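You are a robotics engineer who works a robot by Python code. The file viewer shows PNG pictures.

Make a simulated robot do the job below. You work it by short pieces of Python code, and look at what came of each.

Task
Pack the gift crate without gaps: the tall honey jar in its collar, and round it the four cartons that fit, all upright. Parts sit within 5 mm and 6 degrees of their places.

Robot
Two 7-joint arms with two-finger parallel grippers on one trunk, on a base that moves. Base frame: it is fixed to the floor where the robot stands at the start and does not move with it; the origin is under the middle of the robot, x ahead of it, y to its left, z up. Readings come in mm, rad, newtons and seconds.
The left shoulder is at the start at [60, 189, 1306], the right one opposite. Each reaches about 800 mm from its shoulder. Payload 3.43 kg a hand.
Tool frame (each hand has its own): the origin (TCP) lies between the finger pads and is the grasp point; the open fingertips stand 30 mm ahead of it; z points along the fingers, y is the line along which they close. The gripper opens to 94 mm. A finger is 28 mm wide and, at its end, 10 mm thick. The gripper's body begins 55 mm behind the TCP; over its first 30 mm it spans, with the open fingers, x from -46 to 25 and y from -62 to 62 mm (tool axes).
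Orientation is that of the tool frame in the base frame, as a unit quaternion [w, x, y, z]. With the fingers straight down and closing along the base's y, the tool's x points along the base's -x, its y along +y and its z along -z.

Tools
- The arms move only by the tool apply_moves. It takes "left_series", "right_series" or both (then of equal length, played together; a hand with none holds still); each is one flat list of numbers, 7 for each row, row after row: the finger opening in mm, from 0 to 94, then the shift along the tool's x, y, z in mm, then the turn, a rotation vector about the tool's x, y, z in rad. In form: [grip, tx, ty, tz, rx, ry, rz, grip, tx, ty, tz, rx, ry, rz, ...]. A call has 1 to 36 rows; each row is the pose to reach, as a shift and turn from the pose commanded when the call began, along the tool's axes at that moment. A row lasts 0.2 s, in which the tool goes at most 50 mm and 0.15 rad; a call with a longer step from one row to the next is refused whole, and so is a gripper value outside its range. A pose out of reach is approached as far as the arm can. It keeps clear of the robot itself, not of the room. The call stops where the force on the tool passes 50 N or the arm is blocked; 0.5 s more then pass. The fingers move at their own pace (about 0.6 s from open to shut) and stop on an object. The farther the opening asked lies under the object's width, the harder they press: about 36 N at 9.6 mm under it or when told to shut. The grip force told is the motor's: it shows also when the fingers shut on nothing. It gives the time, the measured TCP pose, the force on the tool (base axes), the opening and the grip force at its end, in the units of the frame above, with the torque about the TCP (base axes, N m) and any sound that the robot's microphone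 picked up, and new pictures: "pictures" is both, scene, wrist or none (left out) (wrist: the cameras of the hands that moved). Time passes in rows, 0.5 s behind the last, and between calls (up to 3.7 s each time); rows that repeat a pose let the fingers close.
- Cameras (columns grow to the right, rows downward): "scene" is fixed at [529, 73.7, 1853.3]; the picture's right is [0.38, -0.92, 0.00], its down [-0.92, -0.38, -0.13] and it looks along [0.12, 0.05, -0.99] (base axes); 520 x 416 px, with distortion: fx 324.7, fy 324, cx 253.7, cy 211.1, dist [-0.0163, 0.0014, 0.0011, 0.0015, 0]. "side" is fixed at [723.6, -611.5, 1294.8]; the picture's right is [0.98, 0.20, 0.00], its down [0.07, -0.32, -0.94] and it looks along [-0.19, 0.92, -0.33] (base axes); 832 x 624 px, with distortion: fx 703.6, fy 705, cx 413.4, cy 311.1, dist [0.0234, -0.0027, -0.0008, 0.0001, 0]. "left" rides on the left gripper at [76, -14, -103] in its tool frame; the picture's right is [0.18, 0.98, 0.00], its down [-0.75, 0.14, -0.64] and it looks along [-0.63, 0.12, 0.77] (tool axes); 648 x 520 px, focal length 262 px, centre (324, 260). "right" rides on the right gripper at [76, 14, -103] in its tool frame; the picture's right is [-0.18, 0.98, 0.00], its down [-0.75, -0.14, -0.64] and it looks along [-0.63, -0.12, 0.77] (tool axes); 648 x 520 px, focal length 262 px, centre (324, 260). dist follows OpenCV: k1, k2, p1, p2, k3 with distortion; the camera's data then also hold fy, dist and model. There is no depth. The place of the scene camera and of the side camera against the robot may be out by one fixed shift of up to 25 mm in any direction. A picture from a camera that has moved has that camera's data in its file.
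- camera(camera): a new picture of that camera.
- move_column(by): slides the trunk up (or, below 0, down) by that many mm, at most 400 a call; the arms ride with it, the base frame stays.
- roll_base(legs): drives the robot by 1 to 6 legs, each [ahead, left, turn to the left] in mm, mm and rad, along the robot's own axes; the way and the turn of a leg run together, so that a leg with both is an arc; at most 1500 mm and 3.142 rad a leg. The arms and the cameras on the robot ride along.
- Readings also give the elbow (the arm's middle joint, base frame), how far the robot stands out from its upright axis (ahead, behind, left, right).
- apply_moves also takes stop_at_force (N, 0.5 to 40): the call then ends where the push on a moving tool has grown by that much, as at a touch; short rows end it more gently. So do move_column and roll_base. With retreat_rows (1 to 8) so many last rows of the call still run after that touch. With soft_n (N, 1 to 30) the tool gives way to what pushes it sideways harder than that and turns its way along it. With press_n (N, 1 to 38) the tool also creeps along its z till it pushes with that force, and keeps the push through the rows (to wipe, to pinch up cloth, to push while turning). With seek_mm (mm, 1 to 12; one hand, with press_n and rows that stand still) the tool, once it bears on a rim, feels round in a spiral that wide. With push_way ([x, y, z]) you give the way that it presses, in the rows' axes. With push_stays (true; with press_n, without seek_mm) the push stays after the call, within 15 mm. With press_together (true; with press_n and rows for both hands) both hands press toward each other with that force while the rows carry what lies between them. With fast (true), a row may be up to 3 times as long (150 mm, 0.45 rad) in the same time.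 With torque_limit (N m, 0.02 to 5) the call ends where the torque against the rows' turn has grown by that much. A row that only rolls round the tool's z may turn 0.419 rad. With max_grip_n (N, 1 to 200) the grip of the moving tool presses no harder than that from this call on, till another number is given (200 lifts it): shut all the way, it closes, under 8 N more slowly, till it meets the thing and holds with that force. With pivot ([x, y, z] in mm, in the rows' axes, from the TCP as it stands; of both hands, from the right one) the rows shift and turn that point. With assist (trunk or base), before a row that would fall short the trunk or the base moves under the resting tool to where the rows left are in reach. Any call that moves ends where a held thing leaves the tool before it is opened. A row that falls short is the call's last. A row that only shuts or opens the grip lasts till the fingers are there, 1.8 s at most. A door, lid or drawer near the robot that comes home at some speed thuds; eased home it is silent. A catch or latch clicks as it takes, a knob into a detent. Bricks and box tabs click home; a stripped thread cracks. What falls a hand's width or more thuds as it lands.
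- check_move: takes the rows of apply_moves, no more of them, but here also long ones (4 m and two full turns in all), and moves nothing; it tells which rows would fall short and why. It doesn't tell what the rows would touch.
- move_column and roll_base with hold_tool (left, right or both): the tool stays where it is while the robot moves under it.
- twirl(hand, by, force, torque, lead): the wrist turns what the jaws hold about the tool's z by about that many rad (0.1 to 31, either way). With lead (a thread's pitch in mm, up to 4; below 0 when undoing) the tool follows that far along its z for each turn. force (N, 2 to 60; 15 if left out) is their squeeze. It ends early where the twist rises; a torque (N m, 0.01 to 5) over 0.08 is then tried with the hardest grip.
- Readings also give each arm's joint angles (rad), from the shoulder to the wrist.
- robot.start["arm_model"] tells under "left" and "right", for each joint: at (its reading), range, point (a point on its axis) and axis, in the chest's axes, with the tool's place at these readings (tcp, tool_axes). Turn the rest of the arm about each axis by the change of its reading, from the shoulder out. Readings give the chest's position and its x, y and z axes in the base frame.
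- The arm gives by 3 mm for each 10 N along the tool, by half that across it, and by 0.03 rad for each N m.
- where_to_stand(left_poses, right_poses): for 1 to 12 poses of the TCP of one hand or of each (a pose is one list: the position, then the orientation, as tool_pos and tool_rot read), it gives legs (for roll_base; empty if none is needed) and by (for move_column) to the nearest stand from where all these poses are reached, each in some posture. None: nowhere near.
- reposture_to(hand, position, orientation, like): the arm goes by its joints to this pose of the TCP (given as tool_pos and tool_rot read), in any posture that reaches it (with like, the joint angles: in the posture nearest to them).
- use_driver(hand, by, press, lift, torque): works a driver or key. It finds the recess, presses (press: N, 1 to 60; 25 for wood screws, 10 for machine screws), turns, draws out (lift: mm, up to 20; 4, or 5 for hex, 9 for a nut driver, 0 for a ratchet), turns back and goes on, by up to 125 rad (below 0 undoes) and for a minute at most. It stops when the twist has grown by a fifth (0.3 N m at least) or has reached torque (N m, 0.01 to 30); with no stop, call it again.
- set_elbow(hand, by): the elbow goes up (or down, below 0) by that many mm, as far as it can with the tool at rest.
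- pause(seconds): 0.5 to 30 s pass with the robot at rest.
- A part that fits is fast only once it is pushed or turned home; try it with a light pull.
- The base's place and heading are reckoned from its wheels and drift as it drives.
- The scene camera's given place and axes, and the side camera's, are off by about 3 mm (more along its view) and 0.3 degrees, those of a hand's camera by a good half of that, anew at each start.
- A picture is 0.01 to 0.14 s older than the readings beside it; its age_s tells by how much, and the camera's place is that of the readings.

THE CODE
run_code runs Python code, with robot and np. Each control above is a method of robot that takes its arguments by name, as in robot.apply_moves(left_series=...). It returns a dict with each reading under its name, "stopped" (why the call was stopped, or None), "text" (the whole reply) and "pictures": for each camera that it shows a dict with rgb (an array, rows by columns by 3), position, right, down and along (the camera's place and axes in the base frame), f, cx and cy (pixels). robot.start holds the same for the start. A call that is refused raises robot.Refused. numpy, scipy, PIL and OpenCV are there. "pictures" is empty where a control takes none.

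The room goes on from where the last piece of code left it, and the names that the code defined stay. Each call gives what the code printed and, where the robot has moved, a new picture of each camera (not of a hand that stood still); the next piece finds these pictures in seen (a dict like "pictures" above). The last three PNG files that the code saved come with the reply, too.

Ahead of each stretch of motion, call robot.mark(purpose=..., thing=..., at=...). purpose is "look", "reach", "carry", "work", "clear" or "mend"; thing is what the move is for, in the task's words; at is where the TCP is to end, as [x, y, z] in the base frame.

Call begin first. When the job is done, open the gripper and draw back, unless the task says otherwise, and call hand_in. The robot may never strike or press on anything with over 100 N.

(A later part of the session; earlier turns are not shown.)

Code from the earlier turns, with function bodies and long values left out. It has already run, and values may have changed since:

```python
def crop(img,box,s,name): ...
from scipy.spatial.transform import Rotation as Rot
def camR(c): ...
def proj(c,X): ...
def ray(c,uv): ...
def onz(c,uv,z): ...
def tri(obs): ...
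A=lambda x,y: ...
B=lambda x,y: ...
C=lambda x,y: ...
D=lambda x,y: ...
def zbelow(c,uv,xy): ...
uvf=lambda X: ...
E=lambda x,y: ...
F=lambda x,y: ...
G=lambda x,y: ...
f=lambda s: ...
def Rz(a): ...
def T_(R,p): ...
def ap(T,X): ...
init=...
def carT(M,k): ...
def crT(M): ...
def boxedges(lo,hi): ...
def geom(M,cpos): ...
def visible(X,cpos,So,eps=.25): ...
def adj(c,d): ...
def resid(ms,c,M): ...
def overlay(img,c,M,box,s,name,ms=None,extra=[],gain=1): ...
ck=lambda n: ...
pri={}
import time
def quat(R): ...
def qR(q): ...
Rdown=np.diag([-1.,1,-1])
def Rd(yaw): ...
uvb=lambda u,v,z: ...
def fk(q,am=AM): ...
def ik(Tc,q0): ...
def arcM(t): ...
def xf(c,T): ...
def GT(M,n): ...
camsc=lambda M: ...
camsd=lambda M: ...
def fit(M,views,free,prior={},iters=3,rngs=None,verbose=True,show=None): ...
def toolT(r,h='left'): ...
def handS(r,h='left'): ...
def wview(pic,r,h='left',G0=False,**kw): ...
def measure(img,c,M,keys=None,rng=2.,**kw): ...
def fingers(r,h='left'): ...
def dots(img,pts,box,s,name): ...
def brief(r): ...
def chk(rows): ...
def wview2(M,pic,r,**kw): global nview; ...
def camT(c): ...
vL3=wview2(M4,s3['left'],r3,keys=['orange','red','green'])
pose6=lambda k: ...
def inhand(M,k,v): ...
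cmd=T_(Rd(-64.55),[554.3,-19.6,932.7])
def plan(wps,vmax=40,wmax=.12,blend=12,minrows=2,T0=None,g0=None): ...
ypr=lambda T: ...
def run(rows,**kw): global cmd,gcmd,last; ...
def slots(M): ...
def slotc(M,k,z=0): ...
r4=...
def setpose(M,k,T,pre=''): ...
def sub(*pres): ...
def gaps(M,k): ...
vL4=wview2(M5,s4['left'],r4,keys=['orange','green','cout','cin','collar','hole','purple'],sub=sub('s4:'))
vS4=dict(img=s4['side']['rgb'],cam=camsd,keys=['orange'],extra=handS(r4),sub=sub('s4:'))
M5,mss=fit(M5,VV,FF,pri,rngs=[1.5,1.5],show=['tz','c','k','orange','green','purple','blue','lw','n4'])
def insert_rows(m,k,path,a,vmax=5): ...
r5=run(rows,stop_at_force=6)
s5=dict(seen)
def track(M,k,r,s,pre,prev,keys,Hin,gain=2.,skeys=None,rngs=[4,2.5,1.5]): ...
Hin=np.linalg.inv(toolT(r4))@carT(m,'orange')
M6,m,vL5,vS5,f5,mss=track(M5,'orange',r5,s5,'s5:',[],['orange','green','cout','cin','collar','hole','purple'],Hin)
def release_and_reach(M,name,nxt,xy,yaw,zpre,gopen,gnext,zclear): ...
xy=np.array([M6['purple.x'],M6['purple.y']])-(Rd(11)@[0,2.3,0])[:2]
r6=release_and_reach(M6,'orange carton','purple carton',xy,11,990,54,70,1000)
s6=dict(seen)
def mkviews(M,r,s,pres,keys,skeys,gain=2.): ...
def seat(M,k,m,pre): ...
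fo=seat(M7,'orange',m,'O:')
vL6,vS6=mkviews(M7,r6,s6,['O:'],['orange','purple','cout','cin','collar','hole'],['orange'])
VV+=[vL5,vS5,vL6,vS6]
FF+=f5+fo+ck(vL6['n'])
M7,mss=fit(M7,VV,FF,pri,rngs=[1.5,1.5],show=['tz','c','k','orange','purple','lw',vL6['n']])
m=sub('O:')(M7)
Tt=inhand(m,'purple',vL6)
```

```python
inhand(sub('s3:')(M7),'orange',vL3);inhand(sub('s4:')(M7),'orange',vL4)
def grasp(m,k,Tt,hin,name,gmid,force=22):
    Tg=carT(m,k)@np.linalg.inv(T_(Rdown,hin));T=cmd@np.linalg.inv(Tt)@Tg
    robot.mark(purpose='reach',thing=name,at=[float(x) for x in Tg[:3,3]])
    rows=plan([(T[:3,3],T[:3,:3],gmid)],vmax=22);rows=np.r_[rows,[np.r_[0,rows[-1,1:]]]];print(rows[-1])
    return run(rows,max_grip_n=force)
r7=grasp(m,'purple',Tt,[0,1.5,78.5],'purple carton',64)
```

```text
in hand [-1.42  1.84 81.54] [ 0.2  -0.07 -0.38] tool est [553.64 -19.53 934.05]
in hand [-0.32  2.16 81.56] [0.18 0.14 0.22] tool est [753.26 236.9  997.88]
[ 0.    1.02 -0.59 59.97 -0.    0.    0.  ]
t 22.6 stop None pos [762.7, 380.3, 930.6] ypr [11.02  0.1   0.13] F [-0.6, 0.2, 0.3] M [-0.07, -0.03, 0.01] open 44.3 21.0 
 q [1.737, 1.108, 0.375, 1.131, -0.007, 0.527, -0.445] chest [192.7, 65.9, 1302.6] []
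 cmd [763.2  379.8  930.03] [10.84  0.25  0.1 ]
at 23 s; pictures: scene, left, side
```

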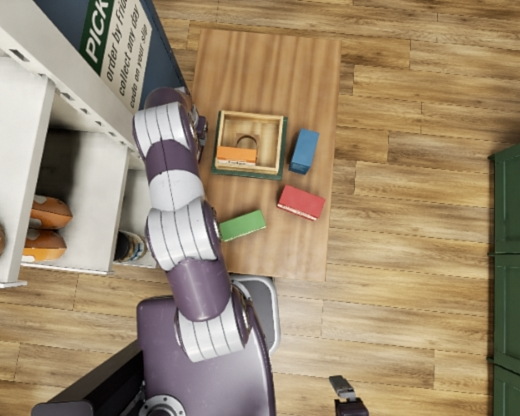

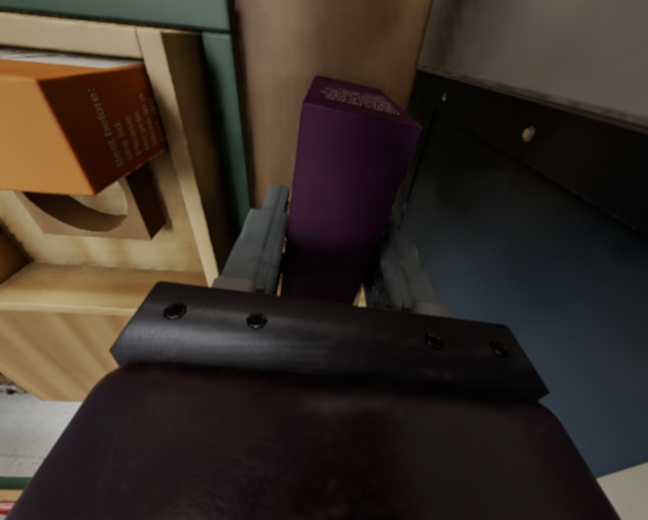

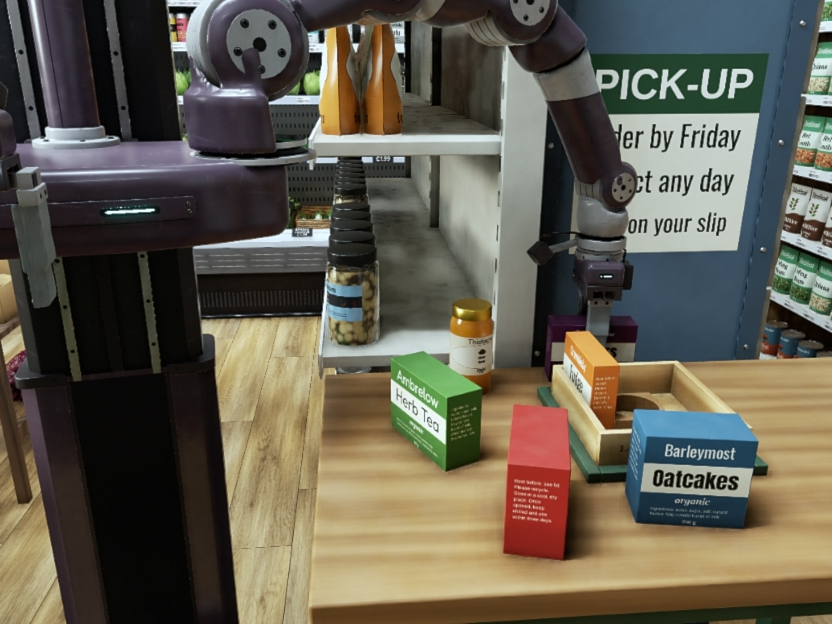

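```python
def carry(m,name,Hin,path,**kw):
    w=[]
    for u,v,z,a in path:
        T=crT(m)@T_(Rz(np.radians(a)),[u,v,z])@np.linalg.inv(Hin);w.append((T[:3,3],T[:3,:3],0))
    rows=plan(w,**kw)
    for r in rows:
        T=np.linalg.inv(crT(m))@cmd@T_(Rot.from_rotvec(r[4:]).as_matrix(),r[1:4])@Hin;print(T[:3,3].round(0),end=' ')
    if 'every row' in chk(rows):
        robot.mark(purpose='carry',thing=name,at=[float(x) for x in w[-1][0]-[0,0,path[-1][2]-7.7]]);return run(rows)
Hin=np.linalg.inv(cmd)@carT(m,'purple');print(Hin[:3,3])
c0=(np.linalg.inv(crT(m))@carT(m,'purple'))[:3,3];print(c0)
r8=carry(m,'purple carton',Hin,[(c0[0],c0[1],25,-6.1),(24,152,74,0),(24,85,72,0),(22,63.5,63,0)],vmax=30,blend=7)
```

```text
[-1.16  1.74 77.92]
[-12.81 165.21   0.  ]
[-13. 165.  11.] [ -8. 163.  31.] [  8. 158.  53.] [ 23. 149.  72.] [ 24. 123.  73.] [24. 95. 72.] [23. 74. 67.] [22. 64. 63.] 8 every row is in reach
t 24.7 stop None pos [828.0, 291.4, 993.2] ypr [16.68  0.26 -0.19] F [0.5, -0.7, -2.3] M [0.04, -0.05, -0.01] open 44.3 20.6 
 q [1.51, 0.967, 0.353, 1.196, 0.002, 0.628, -0.124] chest [194.4, 66.2, 1302.9] []
 cmd [826.41 292.66 993.03] [16.93  0.25  0.1 ]
at 25 s; pictures: scene, left, side
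```

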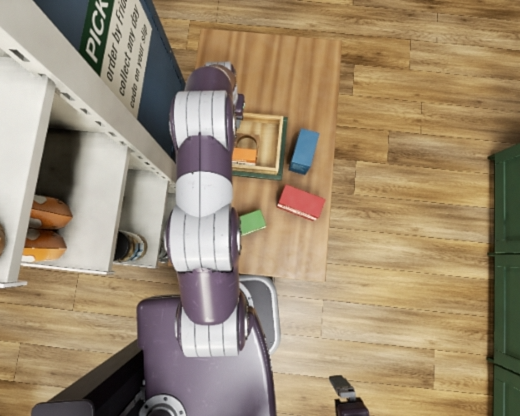

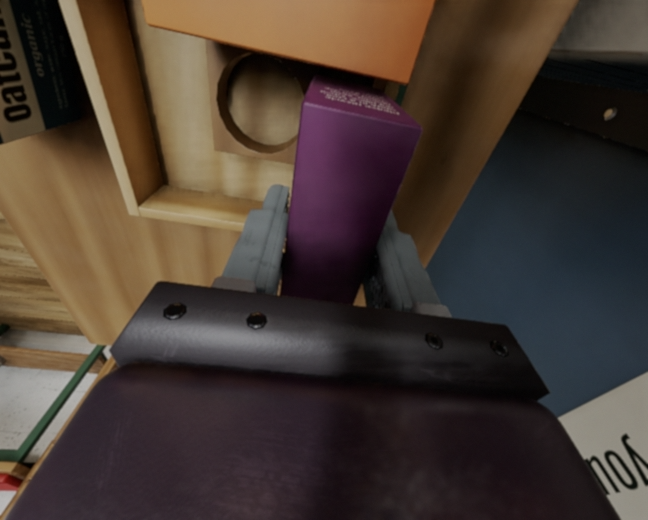

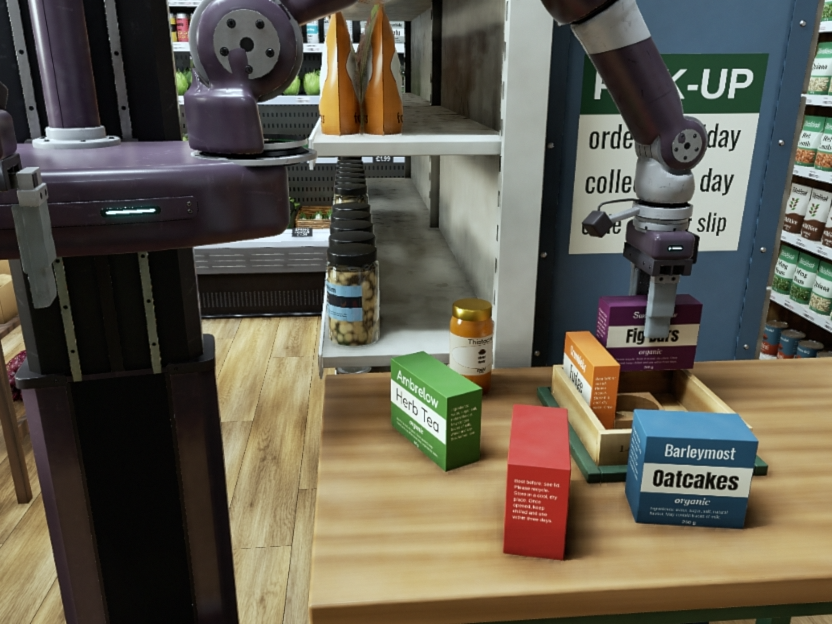

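```python
s8=dict(seen)
M8,m,vL8,vS8,f8,mss=track(M7,'purple',r8,s8,'s8:',['O:'],['orange','blue','cout','cin','collar','hole','purple'],Hin,gain=1.5,rngs=[5,3,1.5,1.5])
gaps(m,'purple');inhand(m,'purple',vL8)
overlay(vL8['img'],vL8['cam'](M8),m,(0,0,460,310),3,'a.png',mss[0],extra=vL8['extra'])
overlay(vS8['img'],camsd(M8),m,(545,280,745,440),6,'b.png',mss[1],extra=vS8['extra'])
```

```text
[(457, 0.2), (118, 0.45)]
s8:purple.x=830.63(0.16)  s8:purple.y=292.39(0.26)  s8:purple.z=63.50(0.19)  s8:purple.a=15.65(0.14)  s8:purple.rx=-0.47(0.18)  s8:purple.ry=-1.42(0.11)  n7.0=0.67(0.29)  n7.1=1.32(0.20)  n7.2=0.56(0.20)  n7.3=-0.05(0.06)  n7.4=0.20(0.07)  n7.5=0.18(0.06)
purple bottom u- [ 9.46 10.37] u+ [-6.08 -7.  ] v- [-4.82 -2.09] v+ [7.43 4.71] z 63.5
purple top u- [7.28 8.2 ] u+ [-3.91 -4.82] v- [-4.04 -1.31] v+ [6.65 3.92] z 151.7
  centre [25.15 60.12 63.5 ] slot [16.92 64.89] yaw -1.33 lean uv deg [-1.41  0.51]
in hand [-1.92  0.4  77.92] [ 1.05 -1.67  0.  ] tool est [829.06 292.17 993.55]
at 25 s; pictures: a.png, b.png
```

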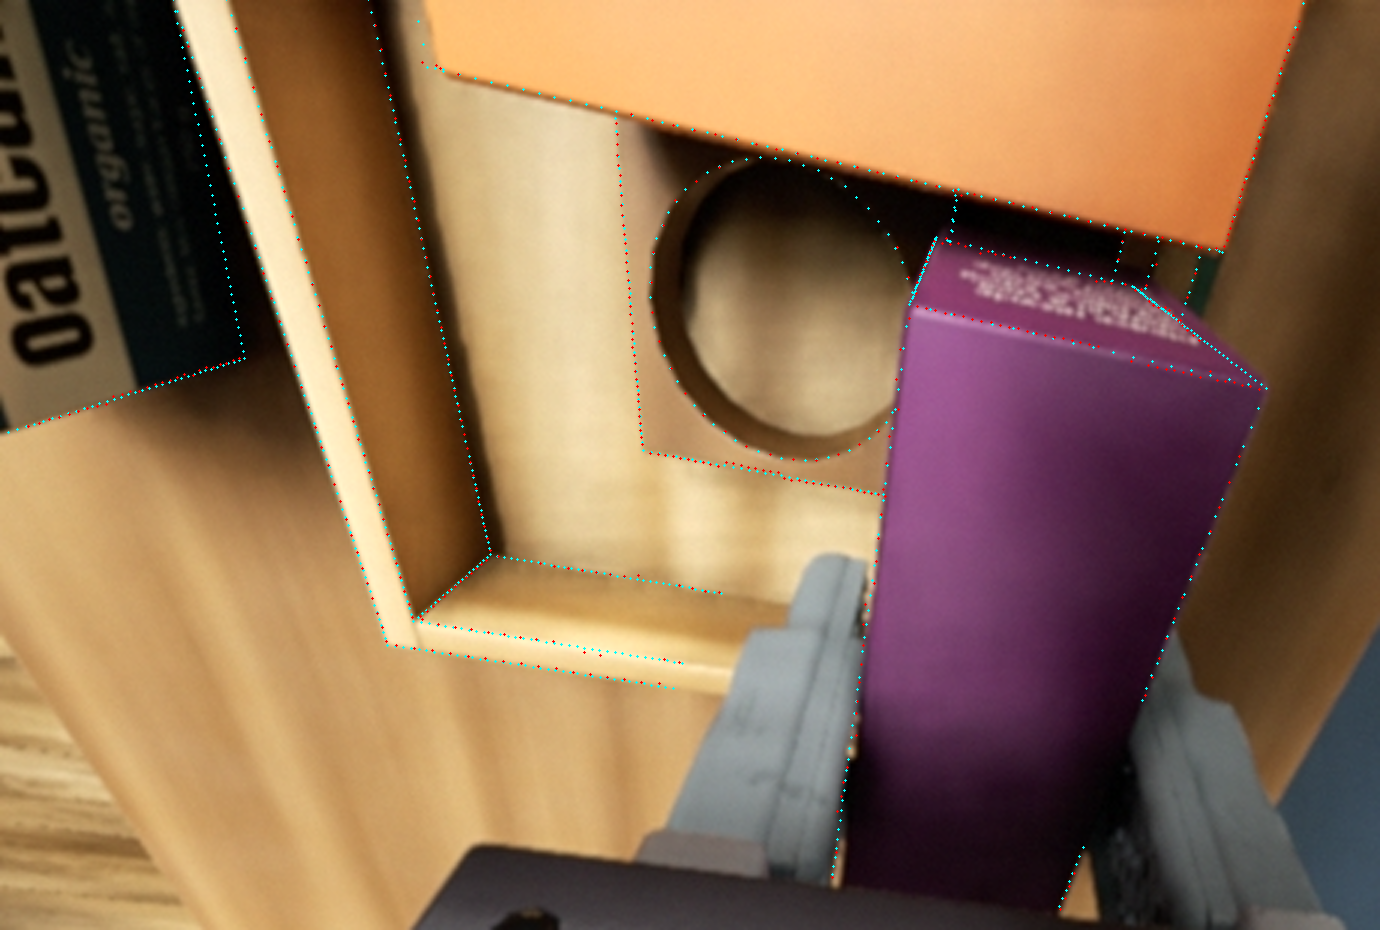

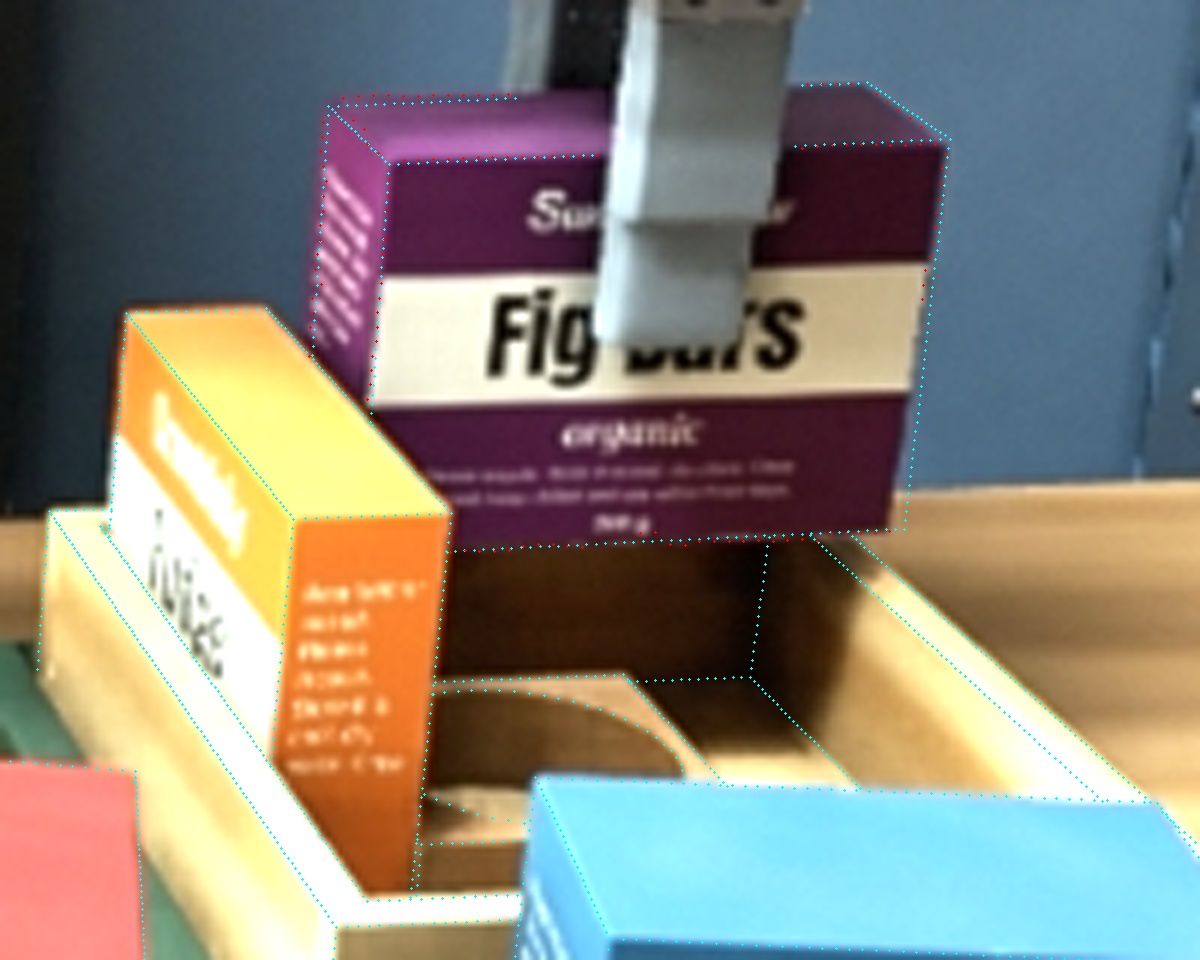

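```python
_m2=measure
SKIP=set()
def measure(img,c,M,keys=None,rng=2.,**kw):
    ms=_m2(img,c,M,keys,rng,**kw)
    if 'dist' in c or rng<=1.5: return ms
    return [m for m in ms if not(m[0] in init and m[1]%3!=0)]
M8,m,vL8,vS8,f8,mss=track(M7,'purple',r8,s8,'s8:',['O:'],['orange','blue','cout','cin','collar','hole','purple'],Hin,gain=1.5,rngs=[4,2.5,2,1.5])
gaps(m,'purple');inhand(m,'purple',vL8)
for v in(vL6,vS6): v['old']=True
VV+=[vL8,vS8];FF+=f8
t0=time.time();M8,mss=fit(M8,VV,FF,pri,rngs=[1.5],show=['tz','c','k','orange','purple']);print(time.time()-t0)
m=vL8['sub'](M8);gaps(m,'orange');gaps(m,'purple');inhand(m,'purple',vL8)
overlay(vL8['img'],vL8['cam'](M8),m,(0,0,460,310),3,'a.png',mss[-2],extra=vL8['extra'])
overlay(vS8['img'],camsd(M8),m,(545,280,745,440),6,'b.png',mss[-1],extra=vS8['extra'])
```

```text
[(443, 0.19), (136, 0.33)]
s8:purple.x=827.75(0.20)  s8:purple.y=293.42(0.24)  s8:purple.z=63.48(0.17)  s8:purple.a=16.42(0.14)  s8:purple.rx=0.65(0.18)  s8:purple.ry=0.02(0.13)  n8.0=0.05(0.29)  n8.1=1.53(0.20)  n8.2=0.13(0.20)  n8.3=-0.01(0.06)  n8.4=0.07(0.07)  n8.5=0.06(0.06)
purple bottom u- [7.23 7.61] u+ [-3.92 -4.3 ] v- [-2.21 -1.05] v+ [4.82 3.66] z 63.5
purple top u- [7.24 7.62] u+ [-3.93 -4.31] v- [-3.2  -2.05] v+ [5.81 4.66] z 151.7
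  centre [22.69 61.95 63.48] slot [16.92 64.89] yaw -0.56 lean uv deg [ 0.01 -0.65]
in hand [ 0.56  2.27 78.46] [ 0.26 -0.24 -0.93] tool est [829.15 291.87 994.06]
[(463, 0.16), (1395, 0.21), (479, 0.17), (531, 0.25), (270, 0.25), (142, 0.24), (666, 0.22), (121, 0.18), (524, 0.21), (71, 0.26), (617, 0.16), (110, 0.25), (445, 0.16), (134, 0.28)]
tz=851.74(1.71)  orange.x=554.50(0.77)  orange.y=-20.03(0.85)  orange.a=-64.27(0.12)  orange.L=112.04(0.31)  orange.W=31.58(0.09)  orange.H=94.65(0.26)  purple.x=763.41(0.75)  purple.y=381.31(0.71)  purple.a=10.85(0.12)  purple.L=118.49(0.31)  purple.W=39.17(0.14)  purple.H=88.52(0.29)  c.x=823.91(0.80)  c.y=227.09(0.72)  c.a=16.98(0.10)  c.U=155.66(0.35)  c.V=171.68(0.39)  c.w=9.14(0.05)  c.H=51.41(0.21)  c.f=7.67(0.22)  k.u=-8.07(0.12)  k.v=8.04(0.09)  k.U=71.91(0.27)  k.V=71.75(0.21)  k.H=30.54(0.22)  k.r=31.19(0.12)
13.942259073257446
orange bottom u- [1.71 2.16] u+ [0.52 0.07] v- [1.16 1.29] v+ [0.47 0.34] z 7.7
orange top u- [1.71 2.16] u+ [0.52 0.07] v- [1.16 1.29] v+ [0.47 0.34] z 102.4
  centre [-60.11  29.42   7.72] slot [-60.93  29.  ] yaw -0.23 lean uv deg [0. 0.]
purple bottom u- [7.23 7.46] u+ [-3.86 -4.09] v- [-1.81 -1.1 ] v+ [4.56 3.86] z 63.3
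purple top u- [7.37 7.61] u+ [-4.   -4.23] v- [-2.9  -2.19] v+ [5.65 4.94] z 151.8
  centre [22.56 62.04 63.31] slot [16.9  64.88] yaw -0.34 lean uv deg [ 0.09 -0.7 ]
in hand [ 0.46  2.15 78.93] [ 0.03 -0.17 -0.94] tool est [828.69 291.51 993.98]
at 25 s; pictures: a.png, b.png
```

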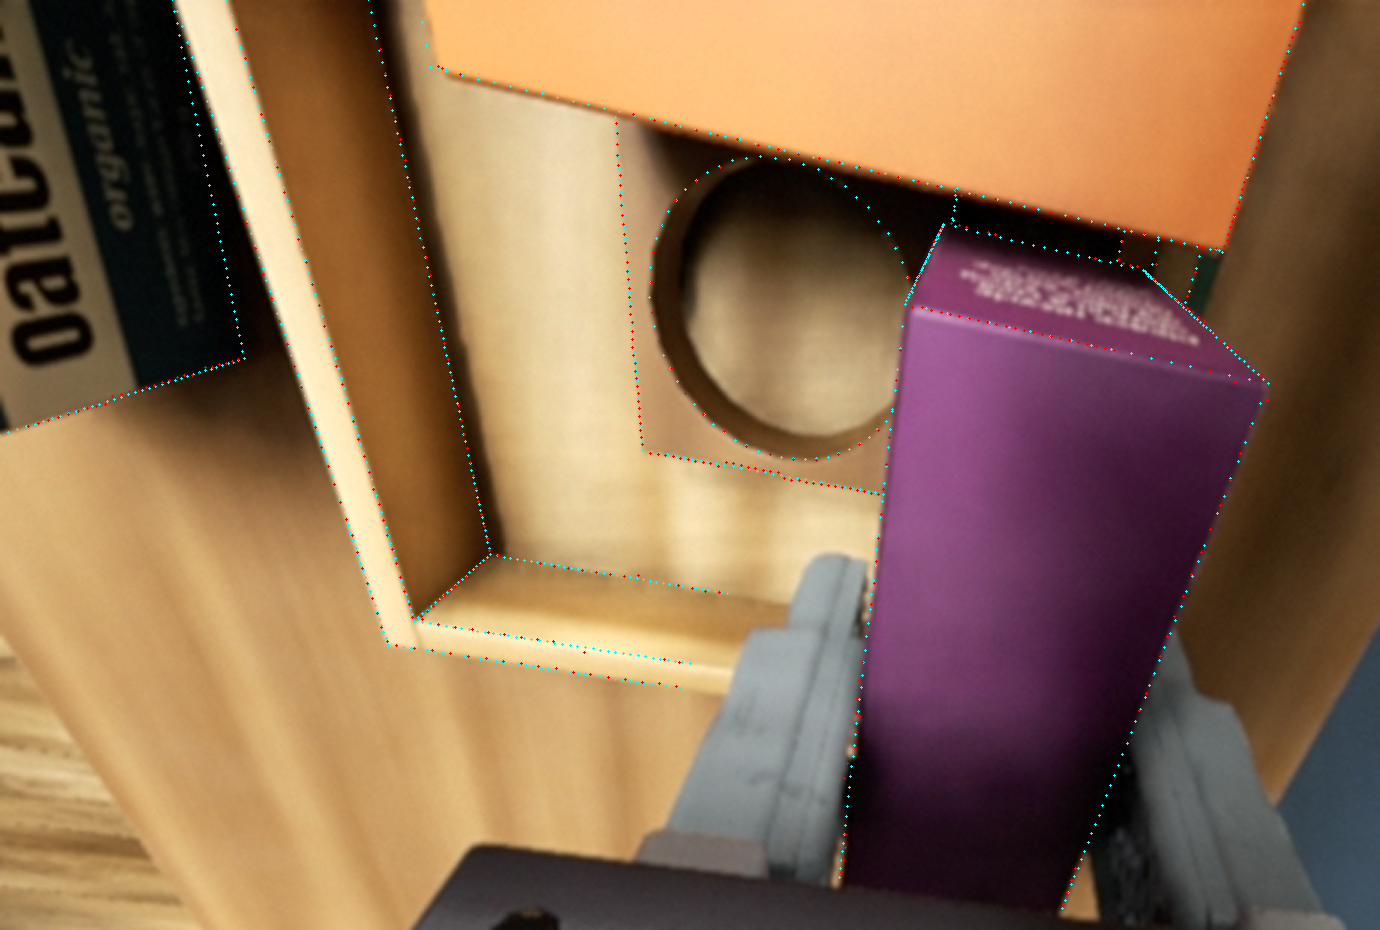

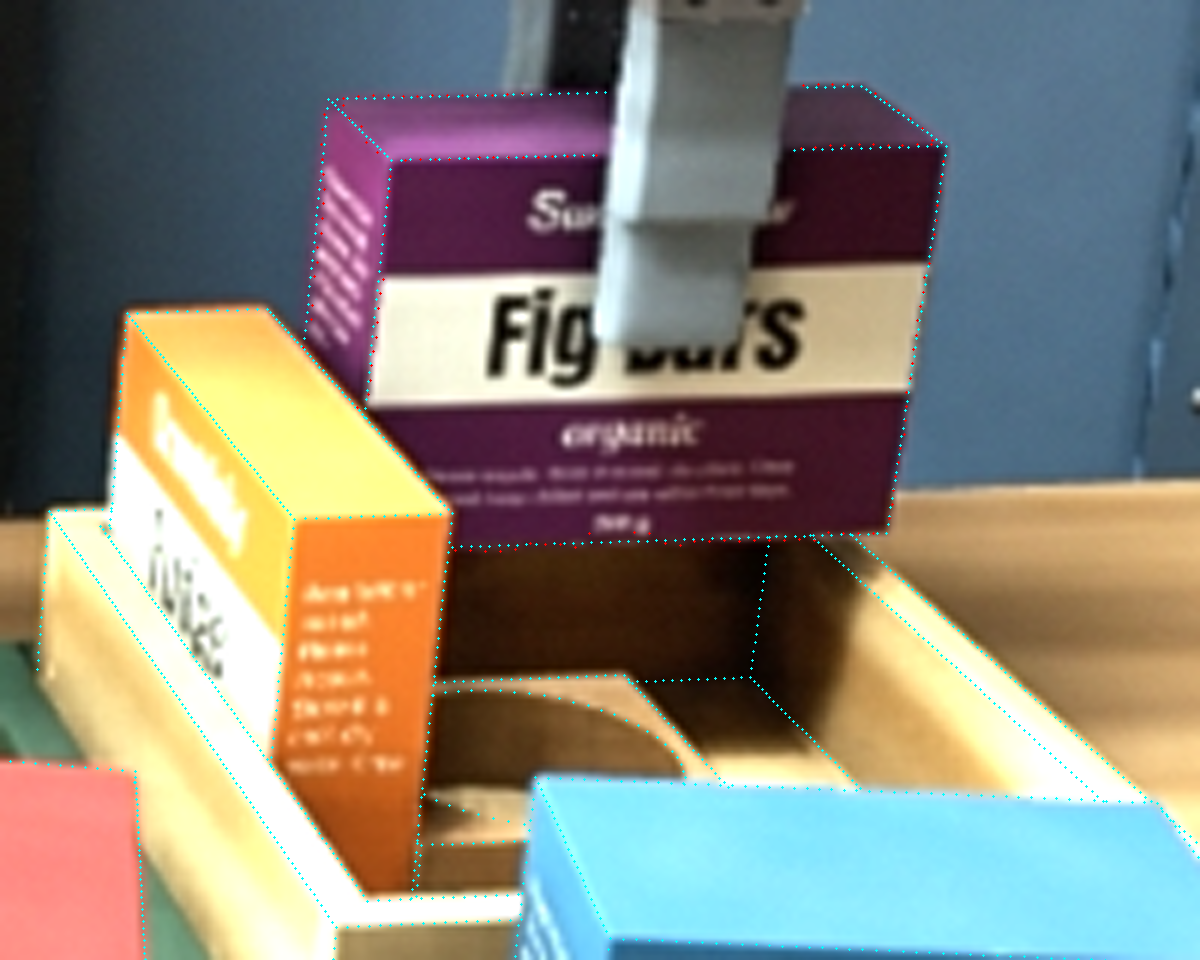

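```python
def relean(m,k,f):
    m=dict(m);top=ap(carT(m,k),[0,0,m[k+'.H']]);m[k+'.rx']*=f;d=top-ap(carT(m,k),[0,0,m[k+'.H']]);m[k+'.x']+=d[0];m[k+'.y']+=d[1];return m
mm=relean(m,'purple',.5)
rows,pe=insert_rows(mm,'purple',[(16.3,63.3,57.5),(16.3,63.5,47),(16.8,65.2,38),(16.8,65.2,5.)],0)
robot.mark(purpose='carry',thing='purple carton',at=[float(x) for x in pe])
off=cmd[:3,3]-np.array(r8['left_tool_pos'])
r9=run(rows,stop_at_force=6)
```

```text
t 28.2 stop stopped in row 14 (left hand): the force on the tool changed by as much as was asked; the commanded pose now lies on the row's line, as far along as the tool got pos [820.4, 294.5, 937.6] ypr [17.14  0.02 -0.11] F [0.3, 0.0, -1.3] M [-0.02, 0.02, 0.0] open 44.3 20.5 
 q [1.522, 1.096, 0.372, 1.122, 0.003, 0.548, -0.127] chest [194.3, 66.2, 1302.8] []
 cmd [819.56 294.92 934.72] [17.27  0.16 -0.25]
time: 28.2
left_tool_pos: [820.4, 294.5, 937.6]
left_tool_rot: [0.0, -0.149, 0.989, -0.001]
left_wrist_force: [0.3, 0.0, -1.3]
left_moment: [-0.02, 0.02, 0.0]
left_opening: 44.3
left_finger_force: 20.5
left_joint angles: [1.522, 1.096, 0.372, 1.122, 0.003, 0.548, -0.127]
left_elbow: [659.3, 224.0, 1356.2]
right_tool_pos: [293.6, -202.4, 1149.3]
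right_tool_rot: [-0.001, 0.521, 0.853, -0.001]
right_wrist_force: [0.3, 0.6, -0.4]
right_moment: [0.02, 0.0, -0.03]
right_opening: 94.3
right_finger_force: 0.0
right_joint angles: [-0.607, 0.202, 0.234, 2.283, 0.002, 0.422, 0.607]
right_elbow: [165.4, -135.9, 1588.6]
left joints allow a turn about the tool's z of: [2.793, -3.142]
trunk travel left (down, up): [-875.0, 115.0]
robot x, y, heading: [192.2, 63.9, -1.096]
stands out: [338.0, 264.0, 713.0, 277.0]
chest position: [194.3, 66.2, 1302.8]
chest axes: [[0.4576, -0.8892, -0.0002], [0.8892, 0.4576, -0.0023], [0.0021, 0.0008, 1.0]]
stopped in row 14 (left hand): the force on the tool changed by as much as was asked; the commanded pose now lies on the row's line, as far along as the tool got
at 28 s; pictures: scene, left, side
```

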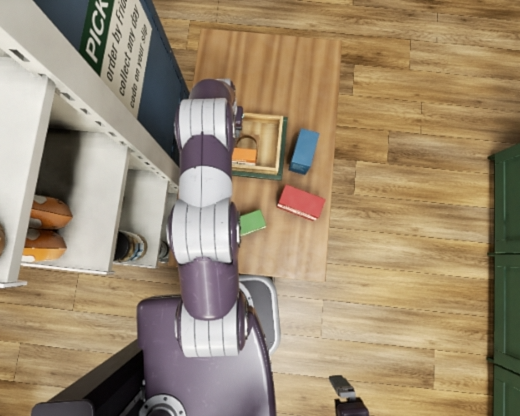

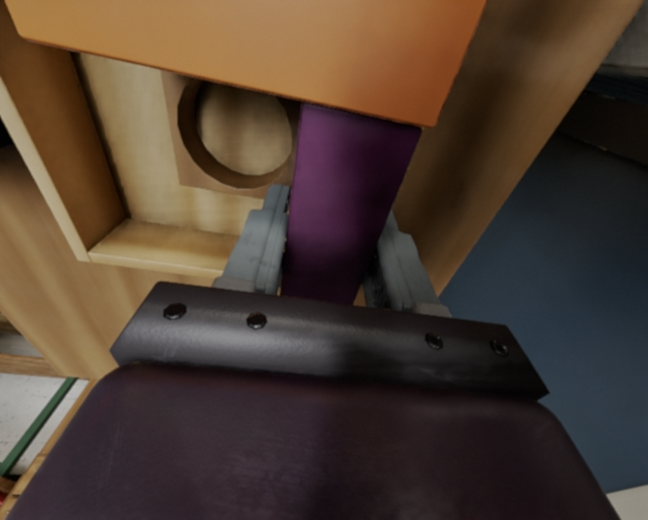

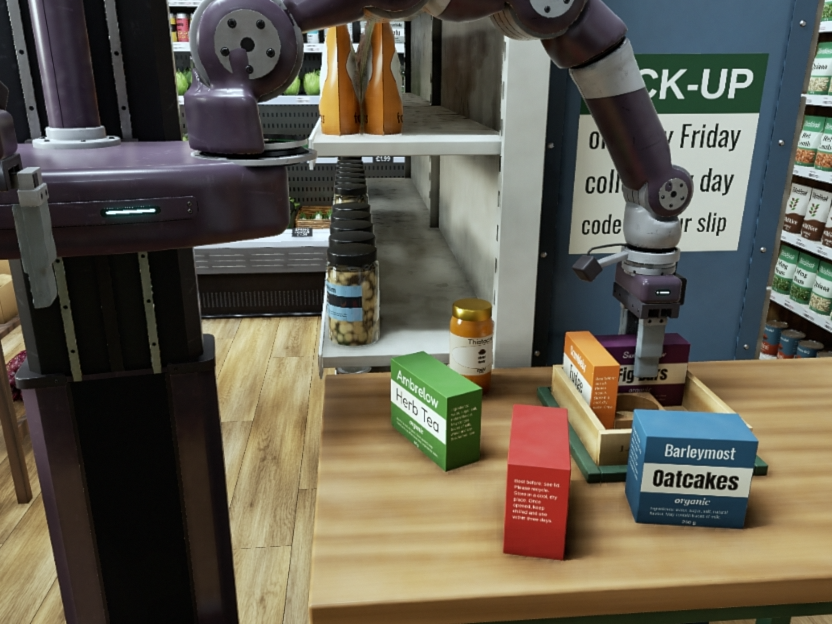

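```python
s9=dict(seen);Hp=np.linalg.inv(toolT(r8))@carT(mm,'purple')
M9=dict(M8);mt=dict(m);setpose(mt,'purple',toolT(r9)@Hp);gaps(mt,'purple');fp=seat(M9,'purple',mt,'P:')
cmd[:3,3]=[820.2,294.6,937.6]
a=M9['green.a'];xy=np.array([M9['green.x'],M9['green.y']])-(Rd(a)@[0,1.8,0])[:2]
r10=release_and_reach(M9,'purple carton','green carton',xy,a,994,62,78,1003)
```

```text
purple bottom u- [1.26 1.34] u+ [2.11 2.03] v- [3.18 3.41] v+ [-0.43 -0.66] z 7.7
purple top u- [1.04 1.11] u+ [2.33 2.26] v- [2.51 2.74] v+ [0.24 0.01] z 96.2
  centre [16.52 66.8   7.71] slot [16.9  64.88] yaw 0.11 lean uv deg [-0.15 -0.43]
t 29.9 stop None pos [819.9, 294.9, 1004.9] ypr [17.14  0.02 -0.11] F [-0.5, 0.1, -0.1] M [-0.02, -0.01, 0.0] open 61.9 0.1 
 q [1.522, 0.918, 0.37, 1.234, 0.002, 0.616, -0.127] chest [193.9, 66.0, 1302.9] []
 cmd [ 820.2  294.6 1003. ] [17.27  0.16 -0.25]
11 every row is in reach
t 32.5 stop None pos [575.0, 143.5, 993.1] ypr [-47.65   0.1   -0.05] F [-0.2, -0.4, 0.9] M [0.02, 0.03, 0.03] open 76.9 0.1 
 q [1.328, 0.349, 0.899, 2.108, 0.007, -0.213, -1.072] chest [191.2, 65.7, 1303.5] []
 cmd [574.24 143.51 994.  ] [-47.68   0.     0.  ]
at 32 s; pictures: scene, left, side
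```

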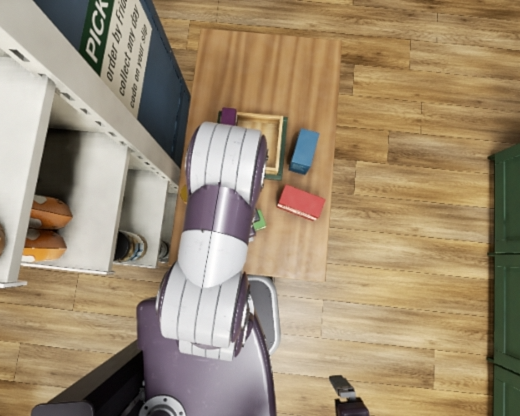

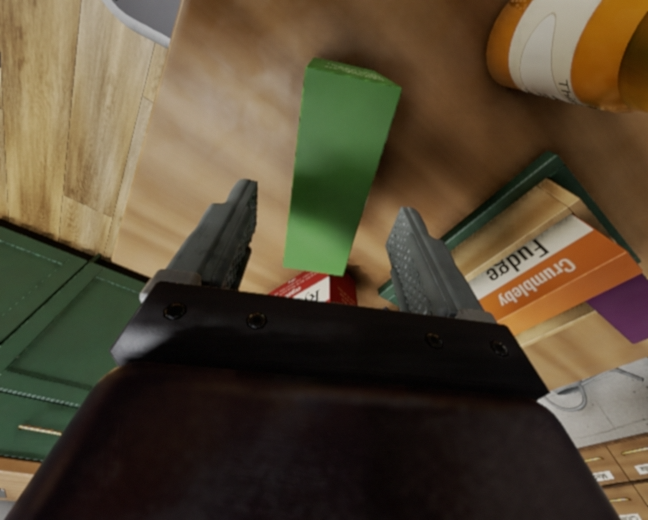

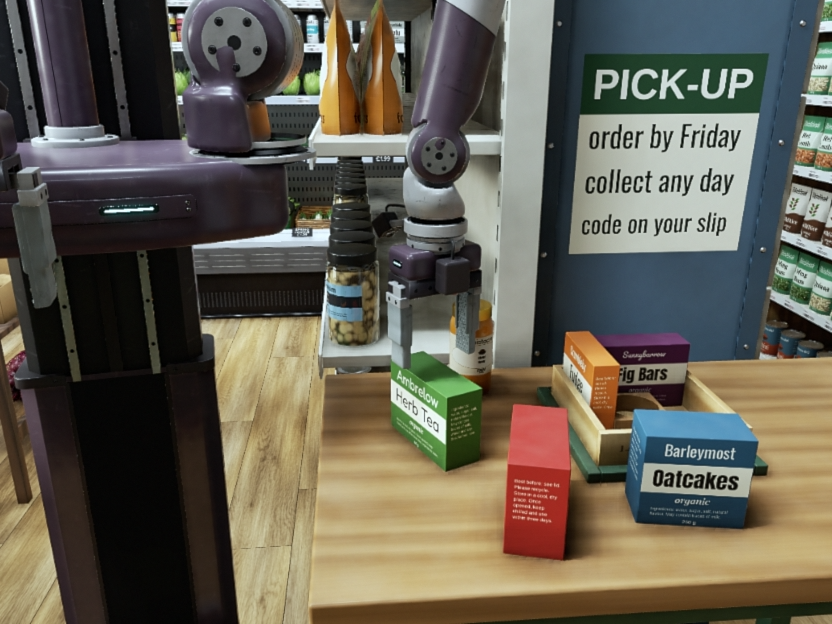

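```python
s10=dict(seen)
fo2=seat(M9,'orange',m,'O2:')
vL10,vS10=mkviews(M9,r10,s10,['O2:','P:'],['orange','purple','green','cout','jar'],['orange','purple'],gain=1.5)
vL9,vS9=mkviews(M9,r9,s9,['O2:','P:'],['orange','cout','cin','collar','hole'],['orange'],gain=1.5)
M10,mss=fit(M9,[vL9,vL10,vS10],fo2+fp+ck(vL10['n'])+ck(vL9['n']),pri,rngs=[4,2.5,2,1.75])
m=vL10['sub'](M10);gaps(m,'orange');gaps(m,'purple');Tt=inhand(m,'green',vL10)
overlay(vL10['img'],vL10['cam'](M10),m,(220,0,648,370),3,'a.png',mss[1],extra=vL10['extra'])
```

```text
[(325, 0.2), (312, 0.53), (216, 0.21)]
O2:orange.x=757.38(0.12)  O2:orange.y=237.98(0.13)  O2:orange.z=7.45(0.14)  O2:orange.a=-72.98(0.08)  P:purple.x=820.76(0.23)  P:purple.y=295.09(0.25)  P:purple.z=7.77(0.17)  P:purple.a=17.17(0.23)  n9.0=-1.39(0.19)  n9.1=0.19(0.33)  n9.2=1.36(0.21)  n9.3=-0.08(0.09)  n9.4=-0.17(0.05)  n9.5=0.10(0.06)  n10.0=0.26(0.24)  n10.1=0.23(0.17)  n10.2=0.34(0.24)  n10.3=-0.14(0.06)  n10.4=-0.05(0.08)  n10.5=-0.16(0.06)
orange bottom u- [1.54 1.62] u+ [0.69 0.6 ] v- [1.64 1.66] v+ [-0.01 -0.03] z 7.4
orange top u- [1.54 1.62] u+ [0.69 0.6 ] v- [1.64 1.66] v+ [-0.01 -0.03] z 102.1
  centre [-60.46  29.84   7.45] slot [-60.93  29.  ] yaw 0.04 lean uv deg [0. 0.]
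purple bottom u- [1.55 1.68] u+ [1.82 1.69] v- [2.25 2.66] v+ [0.5  0.09] z 7.8
purple top u- [1.55 1.68] u+ [1.82 1.69] v- [2.25 2.66] v+ [0.5  0.09] z 96.3
  centre [16.84 65.96  7.77] slot [16.9  64.88] yaw 0.2 lean uv deg [0. 0.]
in hand [  1.06   2.09 140.33] [ 0.21 -0.2   0.  ] tool est [575.07 142.16 992.06]
at 32 s; pictures: a.png
```

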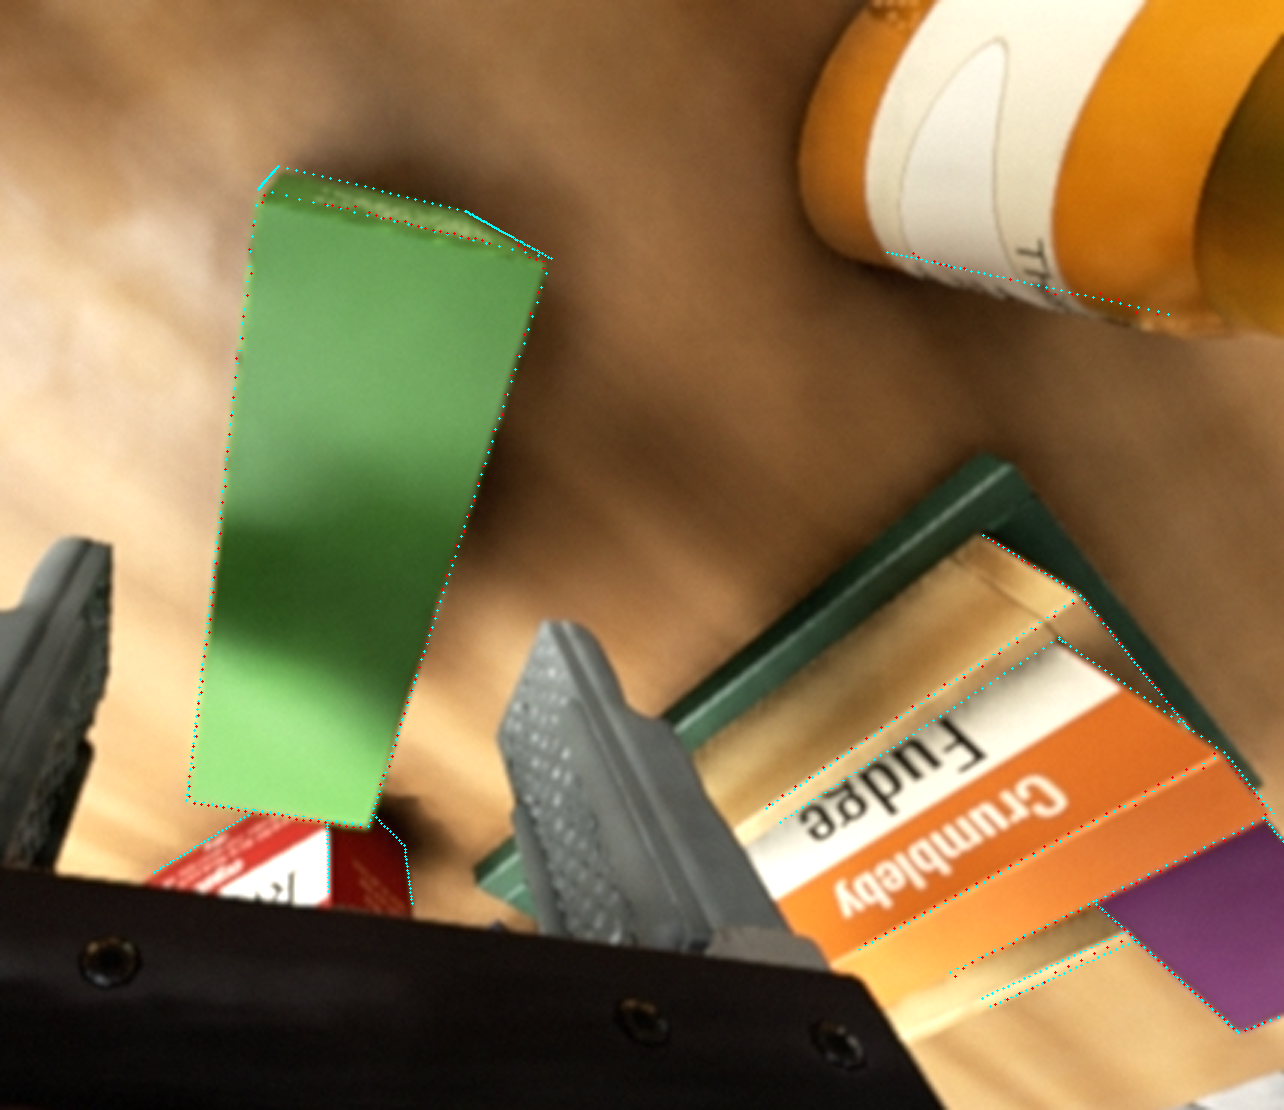

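```python
d=Rz(np.radians(M10['green.a']))@[.65,0,0];M10['green.L']-=1.3;M10['green.x']+=d[0];M10['green.y']+=d[1];print(M10['green.L'],M10['green.W'])
m=vL10['sub'](M10)
r11=grasp(m,'green',Tt,[0,2.0,80],'green carton',72)
```

```text
125.58484216870909 47.55574925062518
[ 0.    0.7   0.1  60.33  0.   -0.    0.  ]
t 34.9 stop None pos [573.7, 143.2, 933.1] ypr [-48.05  -0.4   -0.33] F [-0.5, 0.1, 3.2] M [-0.09, 0.04, -0.06] open 51.3 20.8 
 q [1.342, 0.565, 0.986, 1.911, -0.024, -0.321, -1.061] chest [190.7, 65.9, 1303.6] []
 cmd [573.85 144.1  933.67] [-47.89  -0.2   -0.  ]
at 35 s; pictures: scene, left, side
```

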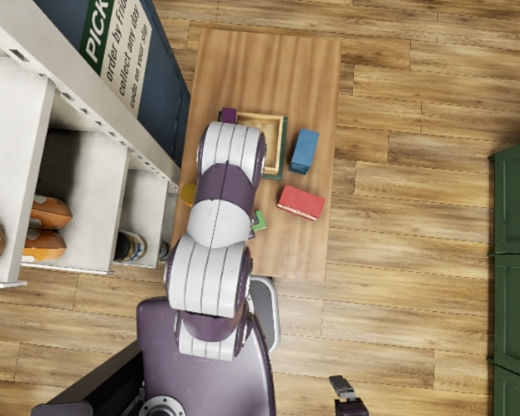

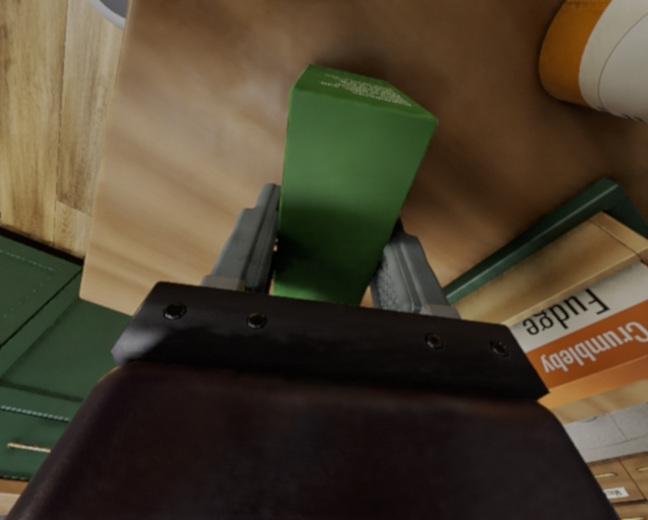

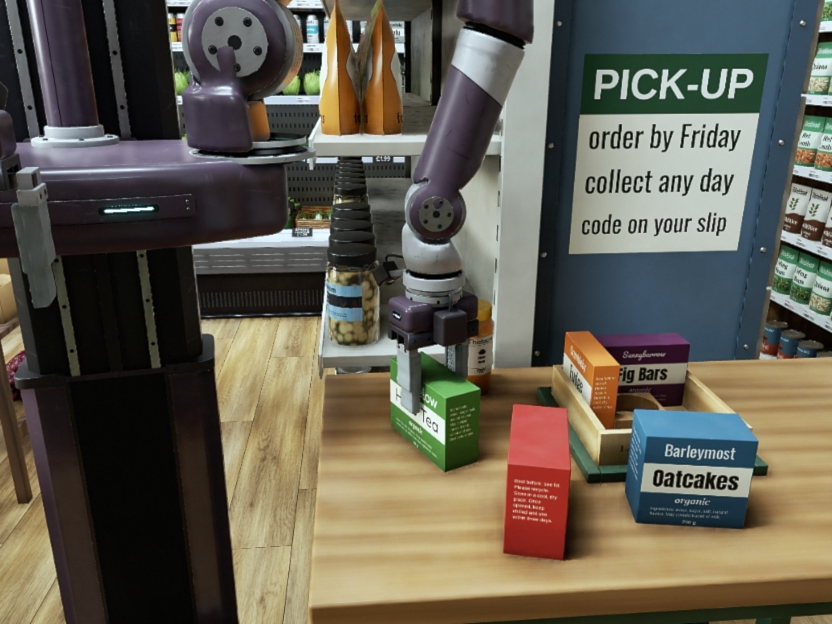

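```python
s11=dict(seen)
Hin=T_(Rdown,[0,2,80.]);c0=(np.linalg.inv(crT(m))@cmd@Hin)[:3,3];a0=ypr(cmd)[0]-m['c.a'];print(c0,slots(m)['green'])
r12=carry(m,'green carton',Hin,[(c0[0],c0[1],45,a0),(-170,-12,125,-80),(25,-28,125,-90),(50,-28,108,-90),(50,-27,63,-90)],vmax=40,blend=10)
```

```text
[-261.48   -5.78    1.93] (np.float64(27.88257492768078), np.float64(77.8309485031315), np.float64(-85.83895276657117), np.float64(43.916607448731945))
[-261.   -6.   17.] [-257.   -6.   46.] [-231.   -8.   72.] [-202.  -10.   97.] [-173.  -12.  121.] [-136.  -15.  125.] [-98. -18. 125.] [-60. -21. 125.] [-22. -24. 125.] [ 16. -27. 124.] [ 46. -28. 107.] [ 50. -27.  78.] [ 50. -27.  63.] 13 every row is in reach
t 38.6 stop None pos [877.6, 215.8, 995.3] ypr [-73.33  -0.09   0.07] F [-0.7, -0.2, -1.6] M [-0.03, 0.02, 0.02] open 51.2 20.7 
 q [1.33, 1.07, 0.243, 1.133, 0.0, 0.688, -1.513] chest [193.2, 64.9, 1304.1] []
 cmd [877.71 215.28 994.74] [-73.02   0.     0.  ]
at 39 s; pictures: scene, left, side
```

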